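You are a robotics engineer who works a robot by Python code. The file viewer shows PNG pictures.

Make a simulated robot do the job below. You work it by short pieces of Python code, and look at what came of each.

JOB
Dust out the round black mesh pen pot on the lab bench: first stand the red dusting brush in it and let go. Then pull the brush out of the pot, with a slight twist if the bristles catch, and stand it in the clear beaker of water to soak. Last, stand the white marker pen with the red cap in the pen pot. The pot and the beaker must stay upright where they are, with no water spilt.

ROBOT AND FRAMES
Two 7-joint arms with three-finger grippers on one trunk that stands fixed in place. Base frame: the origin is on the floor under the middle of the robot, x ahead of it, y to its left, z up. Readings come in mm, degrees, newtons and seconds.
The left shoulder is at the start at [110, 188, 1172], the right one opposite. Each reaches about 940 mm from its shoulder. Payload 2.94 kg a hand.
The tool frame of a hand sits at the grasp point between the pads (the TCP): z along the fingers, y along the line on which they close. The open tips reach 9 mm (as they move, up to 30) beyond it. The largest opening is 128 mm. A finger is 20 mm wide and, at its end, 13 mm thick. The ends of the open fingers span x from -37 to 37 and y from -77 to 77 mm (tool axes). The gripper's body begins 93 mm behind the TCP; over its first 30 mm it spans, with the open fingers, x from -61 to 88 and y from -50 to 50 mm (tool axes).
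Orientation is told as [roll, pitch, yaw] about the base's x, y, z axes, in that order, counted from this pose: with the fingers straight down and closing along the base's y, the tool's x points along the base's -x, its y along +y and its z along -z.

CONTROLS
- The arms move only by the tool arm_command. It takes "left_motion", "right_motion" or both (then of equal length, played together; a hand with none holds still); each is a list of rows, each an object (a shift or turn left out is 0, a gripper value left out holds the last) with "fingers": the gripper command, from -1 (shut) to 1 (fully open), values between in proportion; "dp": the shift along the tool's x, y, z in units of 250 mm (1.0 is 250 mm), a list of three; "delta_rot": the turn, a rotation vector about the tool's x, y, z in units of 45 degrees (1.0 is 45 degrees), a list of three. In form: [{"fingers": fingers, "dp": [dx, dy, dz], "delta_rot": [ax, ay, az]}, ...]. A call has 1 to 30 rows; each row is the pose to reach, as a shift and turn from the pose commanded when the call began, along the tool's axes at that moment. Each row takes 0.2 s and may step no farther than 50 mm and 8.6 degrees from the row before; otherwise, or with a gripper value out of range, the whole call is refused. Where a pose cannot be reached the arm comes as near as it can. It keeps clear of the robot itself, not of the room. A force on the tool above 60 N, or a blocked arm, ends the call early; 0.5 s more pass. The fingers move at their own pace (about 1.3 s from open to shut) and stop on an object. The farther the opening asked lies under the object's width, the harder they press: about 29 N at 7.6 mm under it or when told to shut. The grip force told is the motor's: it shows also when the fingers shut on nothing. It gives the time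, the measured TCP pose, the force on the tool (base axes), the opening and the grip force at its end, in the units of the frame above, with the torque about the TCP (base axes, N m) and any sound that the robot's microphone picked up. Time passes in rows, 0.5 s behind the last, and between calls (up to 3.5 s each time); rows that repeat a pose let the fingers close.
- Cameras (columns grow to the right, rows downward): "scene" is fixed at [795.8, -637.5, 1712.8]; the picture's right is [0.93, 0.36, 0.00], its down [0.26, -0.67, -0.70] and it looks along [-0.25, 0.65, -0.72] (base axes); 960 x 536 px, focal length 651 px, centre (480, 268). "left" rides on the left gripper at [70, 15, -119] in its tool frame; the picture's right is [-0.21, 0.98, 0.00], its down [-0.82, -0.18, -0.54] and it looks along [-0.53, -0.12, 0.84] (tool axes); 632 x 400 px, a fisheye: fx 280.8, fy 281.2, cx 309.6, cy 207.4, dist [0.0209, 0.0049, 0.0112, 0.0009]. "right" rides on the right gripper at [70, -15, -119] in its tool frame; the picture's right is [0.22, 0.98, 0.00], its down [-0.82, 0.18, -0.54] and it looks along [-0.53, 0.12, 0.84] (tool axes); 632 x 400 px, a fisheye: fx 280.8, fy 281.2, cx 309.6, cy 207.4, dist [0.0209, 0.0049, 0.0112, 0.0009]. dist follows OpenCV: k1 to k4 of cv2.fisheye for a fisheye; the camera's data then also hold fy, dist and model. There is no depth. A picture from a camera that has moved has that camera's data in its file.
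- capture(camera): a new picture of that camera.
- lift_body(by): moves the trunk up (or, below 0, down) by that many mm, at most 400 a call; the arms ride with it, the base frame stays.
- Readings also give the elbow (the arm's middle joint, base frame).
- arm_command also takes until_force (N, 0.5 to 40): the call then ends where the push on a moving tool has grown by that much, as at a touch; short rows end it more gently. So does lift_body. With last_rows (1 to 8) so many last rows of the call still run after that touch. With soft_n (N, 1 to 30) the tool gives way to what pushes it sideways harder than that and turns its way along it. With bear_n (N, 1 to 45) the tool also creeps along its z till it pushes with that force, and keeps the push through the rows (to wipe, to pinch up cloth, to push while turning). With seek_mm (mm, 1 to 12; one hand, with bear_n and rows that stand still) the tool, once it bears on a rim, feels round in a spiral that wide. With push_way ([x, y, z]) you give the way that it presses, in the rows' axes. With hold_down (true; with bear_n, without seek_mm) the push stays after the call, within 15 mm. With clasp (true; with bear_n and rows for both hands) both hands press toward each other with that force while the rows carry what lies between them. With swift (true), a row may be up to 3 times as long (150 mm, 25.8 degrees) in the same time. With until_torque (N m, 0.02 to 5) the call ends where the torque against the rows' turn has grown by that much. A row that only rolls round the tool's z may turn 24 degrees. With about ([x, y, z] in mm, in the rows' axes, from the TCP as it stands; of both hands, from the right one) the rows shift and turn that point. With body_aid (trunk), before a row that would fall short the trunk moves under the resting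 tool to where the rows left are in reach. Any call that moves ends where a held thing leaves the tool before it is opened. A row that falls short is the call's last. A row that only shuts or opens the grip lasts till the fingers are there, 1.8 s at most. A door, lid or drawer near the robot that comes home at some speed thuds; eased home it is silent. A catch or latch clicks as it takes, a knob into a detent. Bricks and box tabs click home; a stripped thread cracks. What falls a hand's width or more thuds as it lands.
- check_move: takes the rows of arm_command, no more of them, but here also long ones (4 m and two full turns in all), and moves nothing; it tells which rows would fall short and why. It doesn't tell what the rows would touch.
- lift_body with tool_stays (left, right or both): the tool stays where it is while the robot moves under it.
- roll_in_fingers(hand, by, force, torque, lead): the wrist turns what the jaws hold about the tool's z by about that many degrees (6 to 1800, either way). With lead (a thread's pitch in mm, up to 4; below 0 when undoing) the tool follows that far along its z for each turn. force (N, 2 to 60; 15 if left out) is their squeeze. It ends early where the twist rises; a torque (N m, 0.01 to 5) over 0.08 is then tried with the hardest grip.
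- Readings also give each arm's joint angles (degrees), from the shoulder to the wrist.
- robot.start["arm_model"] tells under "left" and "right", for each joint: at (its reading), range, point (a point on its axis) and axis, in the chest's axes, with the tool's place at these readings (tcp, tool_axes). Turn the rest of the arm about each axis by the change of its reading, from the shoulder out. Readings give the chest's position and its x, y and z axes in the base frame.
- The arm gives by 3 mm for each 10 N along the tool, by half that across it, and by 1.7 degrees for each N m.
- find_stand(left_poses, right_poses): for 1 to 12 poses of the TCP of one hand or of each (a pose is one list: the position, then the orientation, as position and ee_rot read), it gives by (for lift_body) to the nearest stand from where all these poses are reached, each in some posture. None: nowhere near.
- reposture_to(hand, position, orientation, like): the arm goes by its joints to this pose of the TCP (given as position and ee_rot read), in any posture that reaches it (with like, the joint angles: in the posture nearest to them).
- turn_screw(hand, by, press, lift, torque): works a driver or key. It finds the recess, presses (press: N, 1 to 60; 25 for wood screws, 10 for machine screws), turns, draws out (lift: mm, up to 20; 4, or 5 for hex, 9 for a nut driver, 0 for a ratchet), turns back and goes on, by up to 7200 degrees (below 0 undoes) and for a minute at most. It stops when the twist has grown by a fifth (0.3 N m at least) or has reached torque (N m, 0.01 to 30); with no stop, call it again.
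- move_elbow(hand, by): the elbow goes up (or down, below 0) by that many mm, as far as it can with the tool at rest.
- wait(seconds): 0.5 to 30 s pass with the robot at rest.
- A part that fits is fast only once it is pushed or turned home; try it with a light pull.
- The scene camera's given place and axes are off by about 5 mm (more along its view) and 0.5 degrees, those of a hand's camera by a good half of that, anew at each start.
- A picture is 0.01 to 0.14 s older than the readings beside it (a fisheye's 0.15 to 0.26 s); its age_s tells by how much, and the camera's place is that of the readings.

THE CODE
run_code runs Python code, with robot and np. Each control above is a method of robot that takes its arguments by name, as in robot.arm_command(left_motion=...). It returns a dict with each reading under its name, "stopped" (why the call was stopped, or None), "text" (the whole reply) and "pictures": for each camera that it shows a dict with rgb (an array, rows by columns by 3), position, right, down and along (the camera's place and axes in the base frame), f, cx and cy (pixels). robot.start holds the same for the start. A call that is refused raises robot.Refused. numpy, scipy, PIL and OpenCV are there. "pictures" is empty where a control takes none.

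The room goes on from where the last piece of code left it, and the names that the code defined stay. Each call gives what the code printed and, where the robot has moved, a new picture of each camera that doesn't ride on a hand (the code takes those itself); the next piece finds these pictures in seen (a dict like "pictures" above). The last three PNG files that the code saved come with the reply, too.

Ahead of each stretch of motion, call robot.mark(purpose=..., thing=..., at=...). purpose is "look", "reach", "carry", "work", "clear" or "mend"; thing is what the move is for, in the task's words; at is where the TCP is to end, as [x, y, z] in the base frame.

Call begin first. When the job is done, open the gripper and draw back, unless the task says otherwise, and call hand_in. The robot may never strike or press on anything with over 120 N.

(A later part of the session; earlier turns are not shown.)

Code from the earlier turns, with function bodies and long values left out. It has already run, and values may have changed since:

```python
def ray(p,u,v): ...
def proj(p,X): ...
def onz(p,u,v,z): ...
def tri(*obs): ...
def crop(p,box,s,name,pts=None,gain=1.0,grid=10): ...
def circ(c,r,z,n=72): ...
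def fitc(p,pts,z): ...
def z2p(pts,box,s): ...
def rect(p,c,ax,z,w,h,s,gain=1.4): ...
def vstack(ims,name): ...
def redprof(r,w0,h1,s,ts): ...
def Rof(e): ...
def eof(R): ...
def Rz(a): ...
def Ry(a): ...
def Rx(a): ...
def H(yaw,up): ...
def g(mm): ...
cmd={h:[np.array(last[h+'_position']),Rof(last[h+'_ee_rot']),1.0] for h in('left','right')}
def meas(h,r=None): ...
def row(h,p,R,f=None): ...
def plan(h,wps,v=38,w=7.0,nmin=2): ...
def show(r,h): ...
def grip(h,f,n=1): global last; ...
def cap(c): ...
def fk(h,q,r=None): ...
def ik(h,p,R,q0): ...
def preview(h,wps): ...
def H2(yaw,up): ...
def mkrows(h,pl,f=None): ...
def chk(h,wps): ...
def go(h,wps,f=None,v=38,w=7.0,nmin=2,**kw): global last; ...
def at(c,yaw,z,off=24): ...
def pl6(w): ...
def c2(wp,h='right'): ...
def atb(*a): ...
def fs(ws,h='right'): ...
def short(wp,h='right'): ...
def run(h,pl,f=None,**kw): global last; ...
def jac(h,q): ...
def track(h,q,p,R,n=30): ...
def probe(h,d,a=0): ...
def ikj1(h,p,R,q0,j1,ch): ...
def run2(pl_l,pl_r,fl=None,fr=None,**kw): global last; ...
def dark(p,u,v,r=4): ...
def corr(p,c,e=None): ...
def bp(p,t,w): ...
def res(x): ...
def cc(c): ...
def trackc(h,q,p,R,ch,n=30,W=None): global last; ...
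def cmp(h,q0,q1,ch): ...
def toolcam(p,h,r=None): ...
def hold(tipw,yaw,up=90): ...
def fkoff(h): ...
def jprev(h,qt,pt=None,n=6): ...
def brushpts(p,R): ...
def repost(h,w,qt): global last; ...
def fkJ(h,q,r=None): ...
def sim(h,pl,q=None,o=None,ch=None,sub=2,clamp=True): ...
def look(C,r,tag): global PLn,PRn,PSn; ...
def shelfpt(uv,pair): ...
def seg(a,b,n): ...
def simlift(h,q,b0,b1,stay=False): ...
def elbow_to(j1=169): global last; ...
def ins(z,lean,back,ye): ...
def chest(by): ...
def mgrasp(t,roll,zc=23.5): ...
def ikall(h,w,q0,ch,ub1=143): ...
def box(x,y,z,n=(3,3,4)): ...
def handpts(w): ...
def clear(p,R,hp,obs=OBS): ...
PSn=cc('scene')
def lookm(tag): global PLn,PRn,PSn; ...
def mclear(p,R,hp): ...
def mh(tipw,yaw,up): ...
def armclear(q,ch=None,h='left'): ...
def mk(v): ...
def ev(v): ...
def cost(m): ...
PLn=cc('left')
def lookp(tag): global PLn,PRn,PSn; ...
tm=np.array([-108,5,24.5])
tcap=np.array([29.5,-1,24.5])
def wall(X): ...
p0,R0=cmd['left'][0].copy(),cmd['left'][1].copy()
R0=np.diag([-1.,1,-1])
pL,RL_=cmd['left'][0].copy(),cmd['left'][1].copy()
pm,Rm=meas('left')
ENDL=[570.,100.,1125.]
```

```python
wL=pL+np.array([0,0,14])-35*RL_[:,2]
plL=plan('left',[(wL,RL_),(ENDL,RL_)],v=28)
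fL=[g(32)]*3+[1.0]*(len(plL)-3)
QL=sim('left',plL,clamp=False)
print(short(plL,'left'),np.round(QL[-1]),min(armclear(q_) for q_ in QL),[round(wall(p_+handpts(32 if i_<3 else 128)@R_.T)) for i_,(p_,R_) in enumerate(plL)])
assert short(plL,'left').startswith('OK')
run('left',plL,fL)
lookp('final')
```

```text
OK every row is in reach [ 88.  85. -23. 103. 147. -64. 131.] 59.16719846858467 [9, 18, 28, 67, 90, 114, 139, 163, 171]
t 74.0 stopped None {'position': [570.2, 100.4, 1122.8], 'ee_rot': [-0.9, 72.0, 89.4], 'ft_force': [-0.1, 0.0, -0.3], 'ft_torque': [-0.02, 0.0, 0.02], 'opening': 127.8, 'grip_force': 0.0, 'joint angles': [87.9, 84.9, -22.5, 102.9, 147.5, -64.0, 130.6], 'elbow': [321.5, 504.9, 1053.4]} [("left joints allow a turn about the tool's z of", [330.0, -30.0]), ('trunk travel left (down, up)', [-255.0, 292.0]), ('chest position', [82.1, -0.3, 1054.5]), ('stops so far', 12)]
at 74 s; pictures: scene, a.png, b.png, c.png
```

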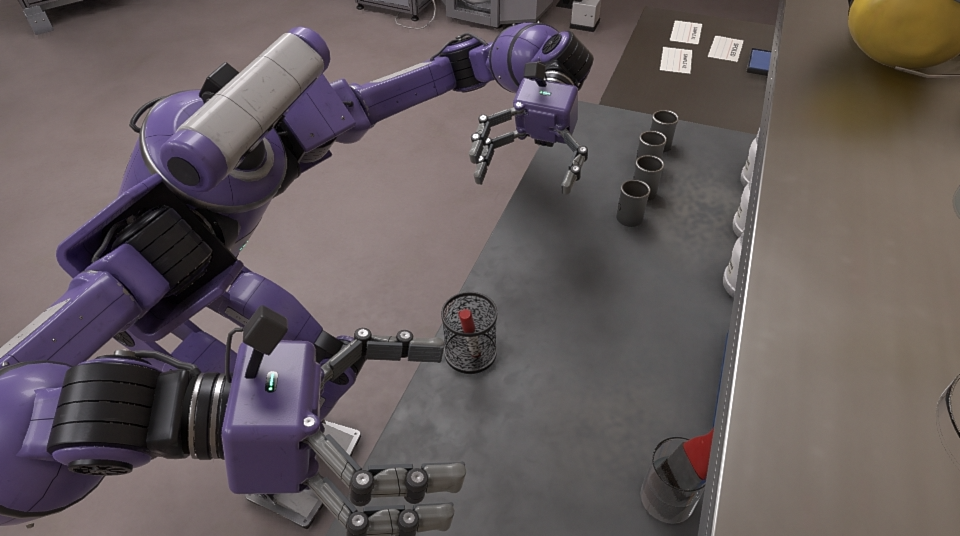

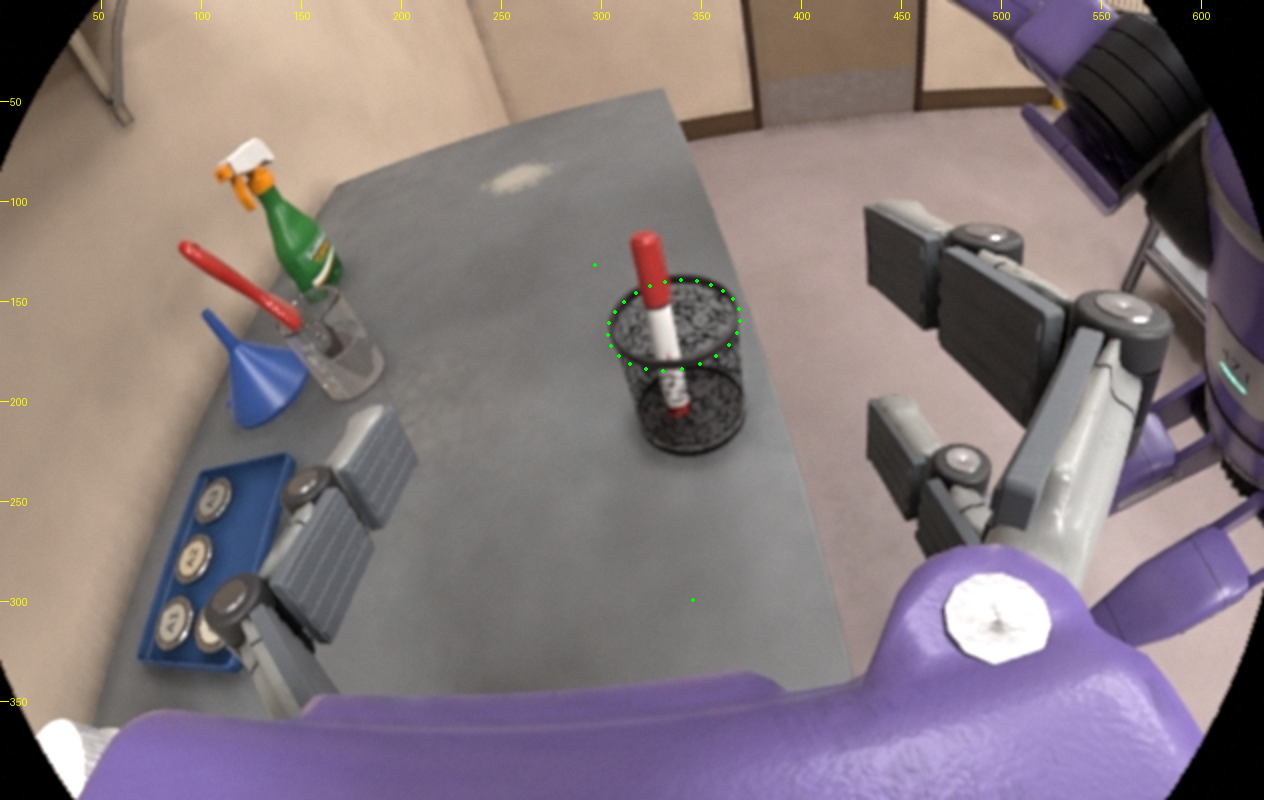

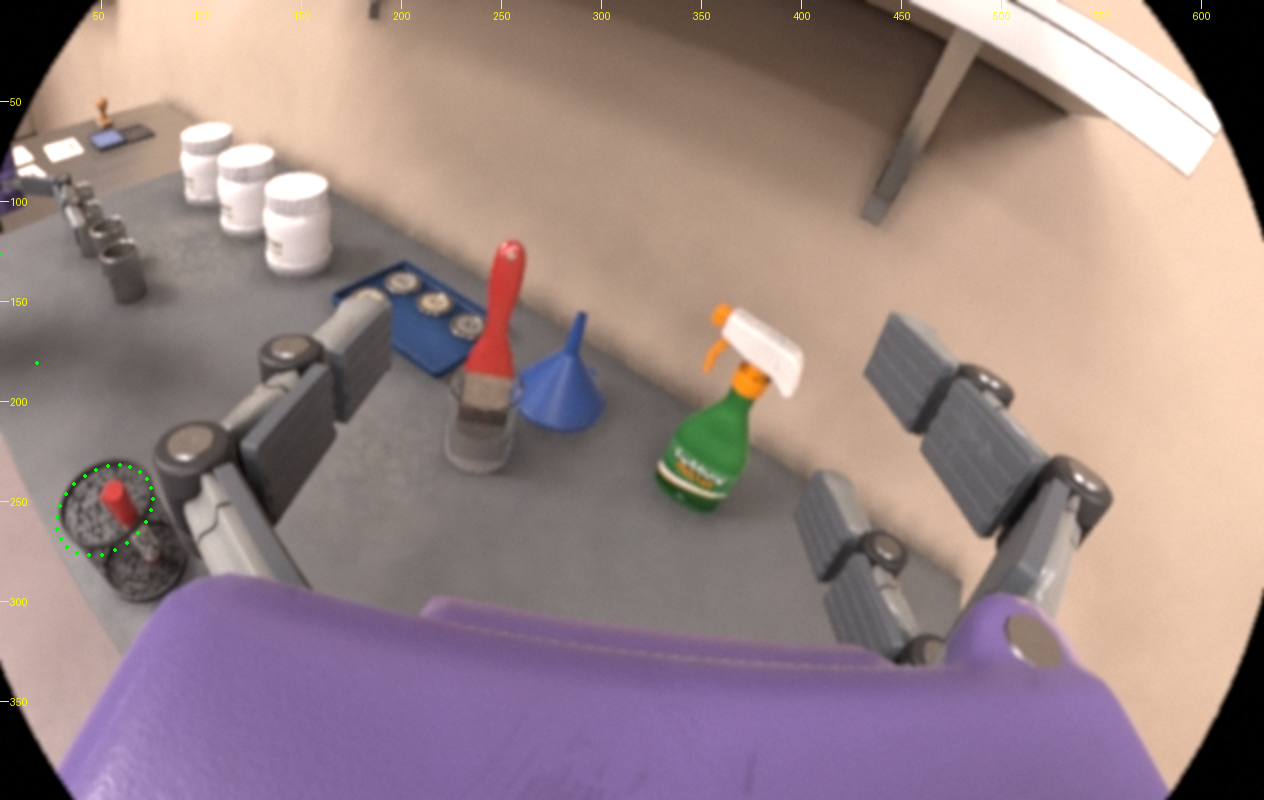

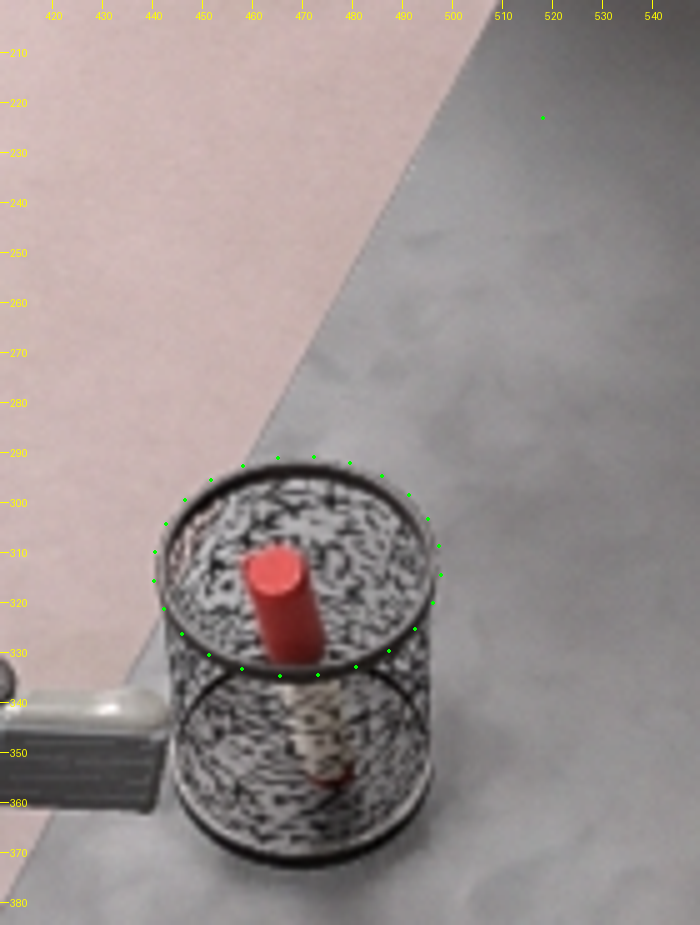

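```python
from PIL import Image
s0=robot.start['pictures']['scene']['rgb'];s1=PSn['rgb']
A_=np.concatenate([s0[60:536,400:800],s1[60:536,400:800]],1)
Image.fromarray(np.clip(A_*1.3,0,255).astype(np.uint8)).resize((1600,952),Image.LANCZOS).save('cmp.png')
crop(PLn,(70,90,230,230),6,'bk.png',gain=1.5)
```

```text
at 74 s; pictures: cmp.png, bk.png
```

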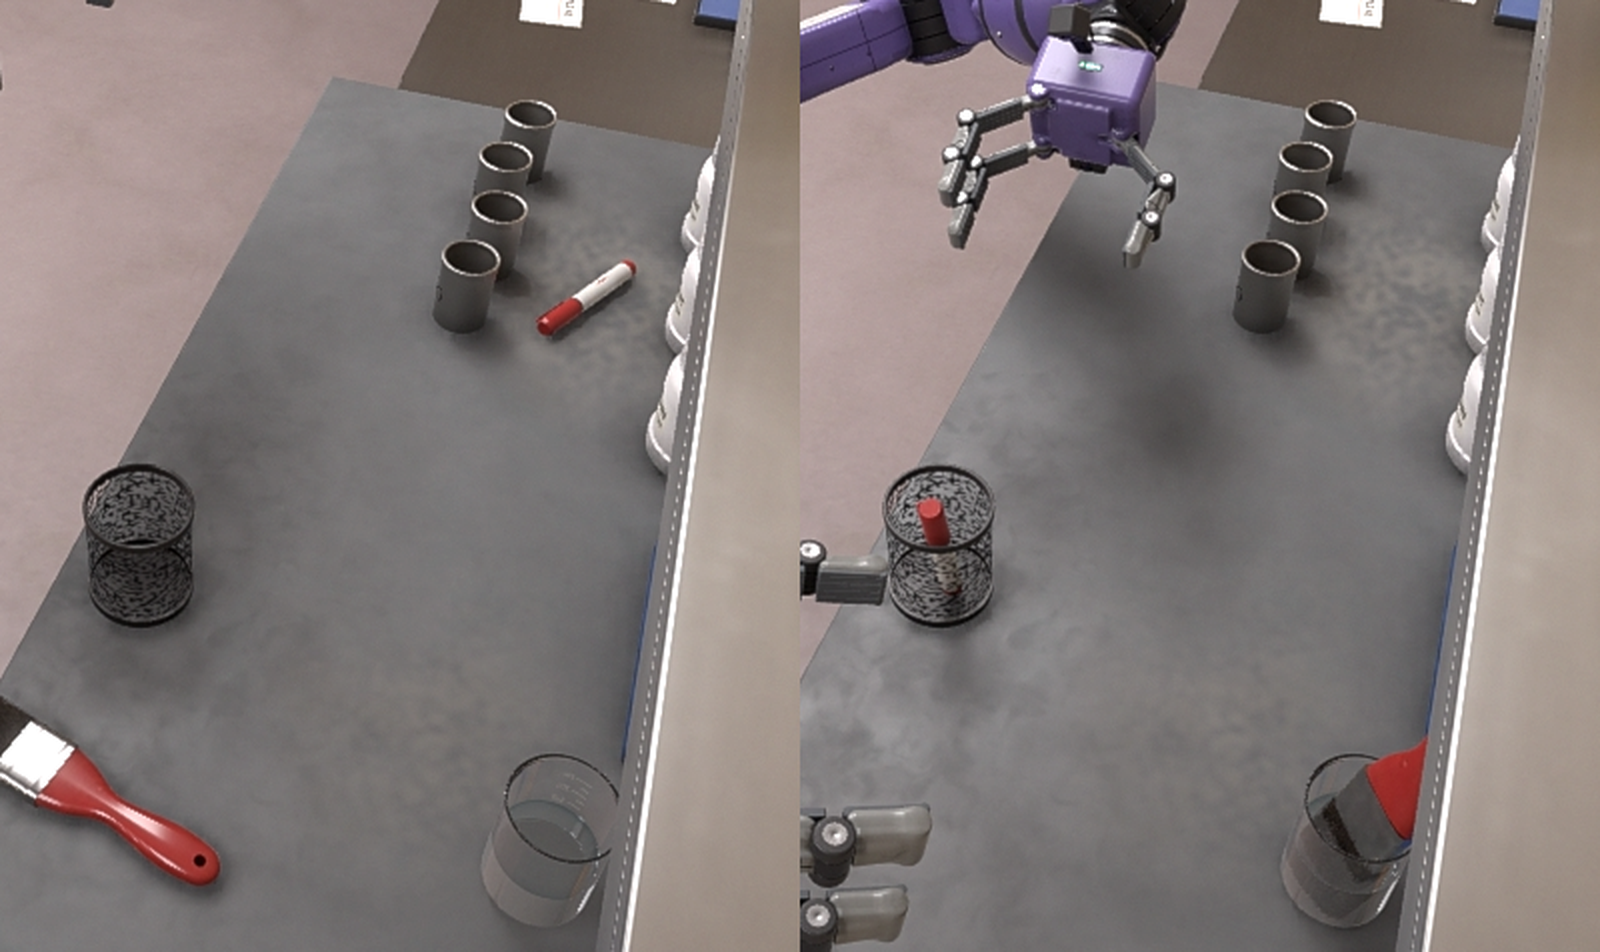

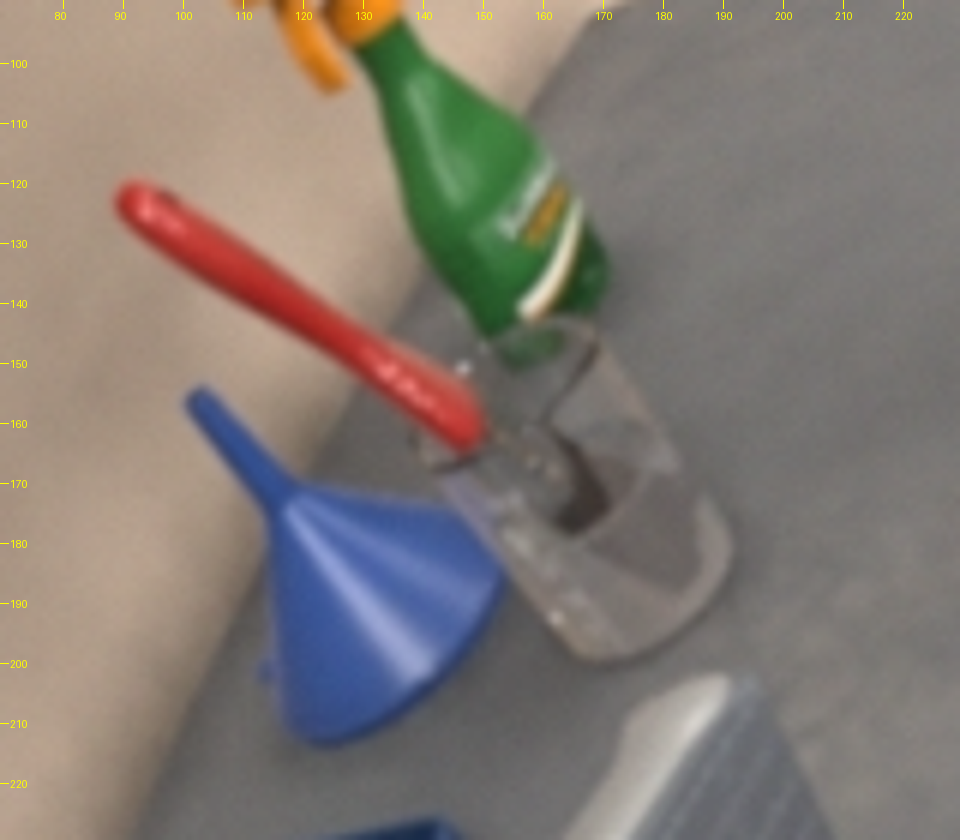

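Request:
hand_in()

```text
Handed in.
```

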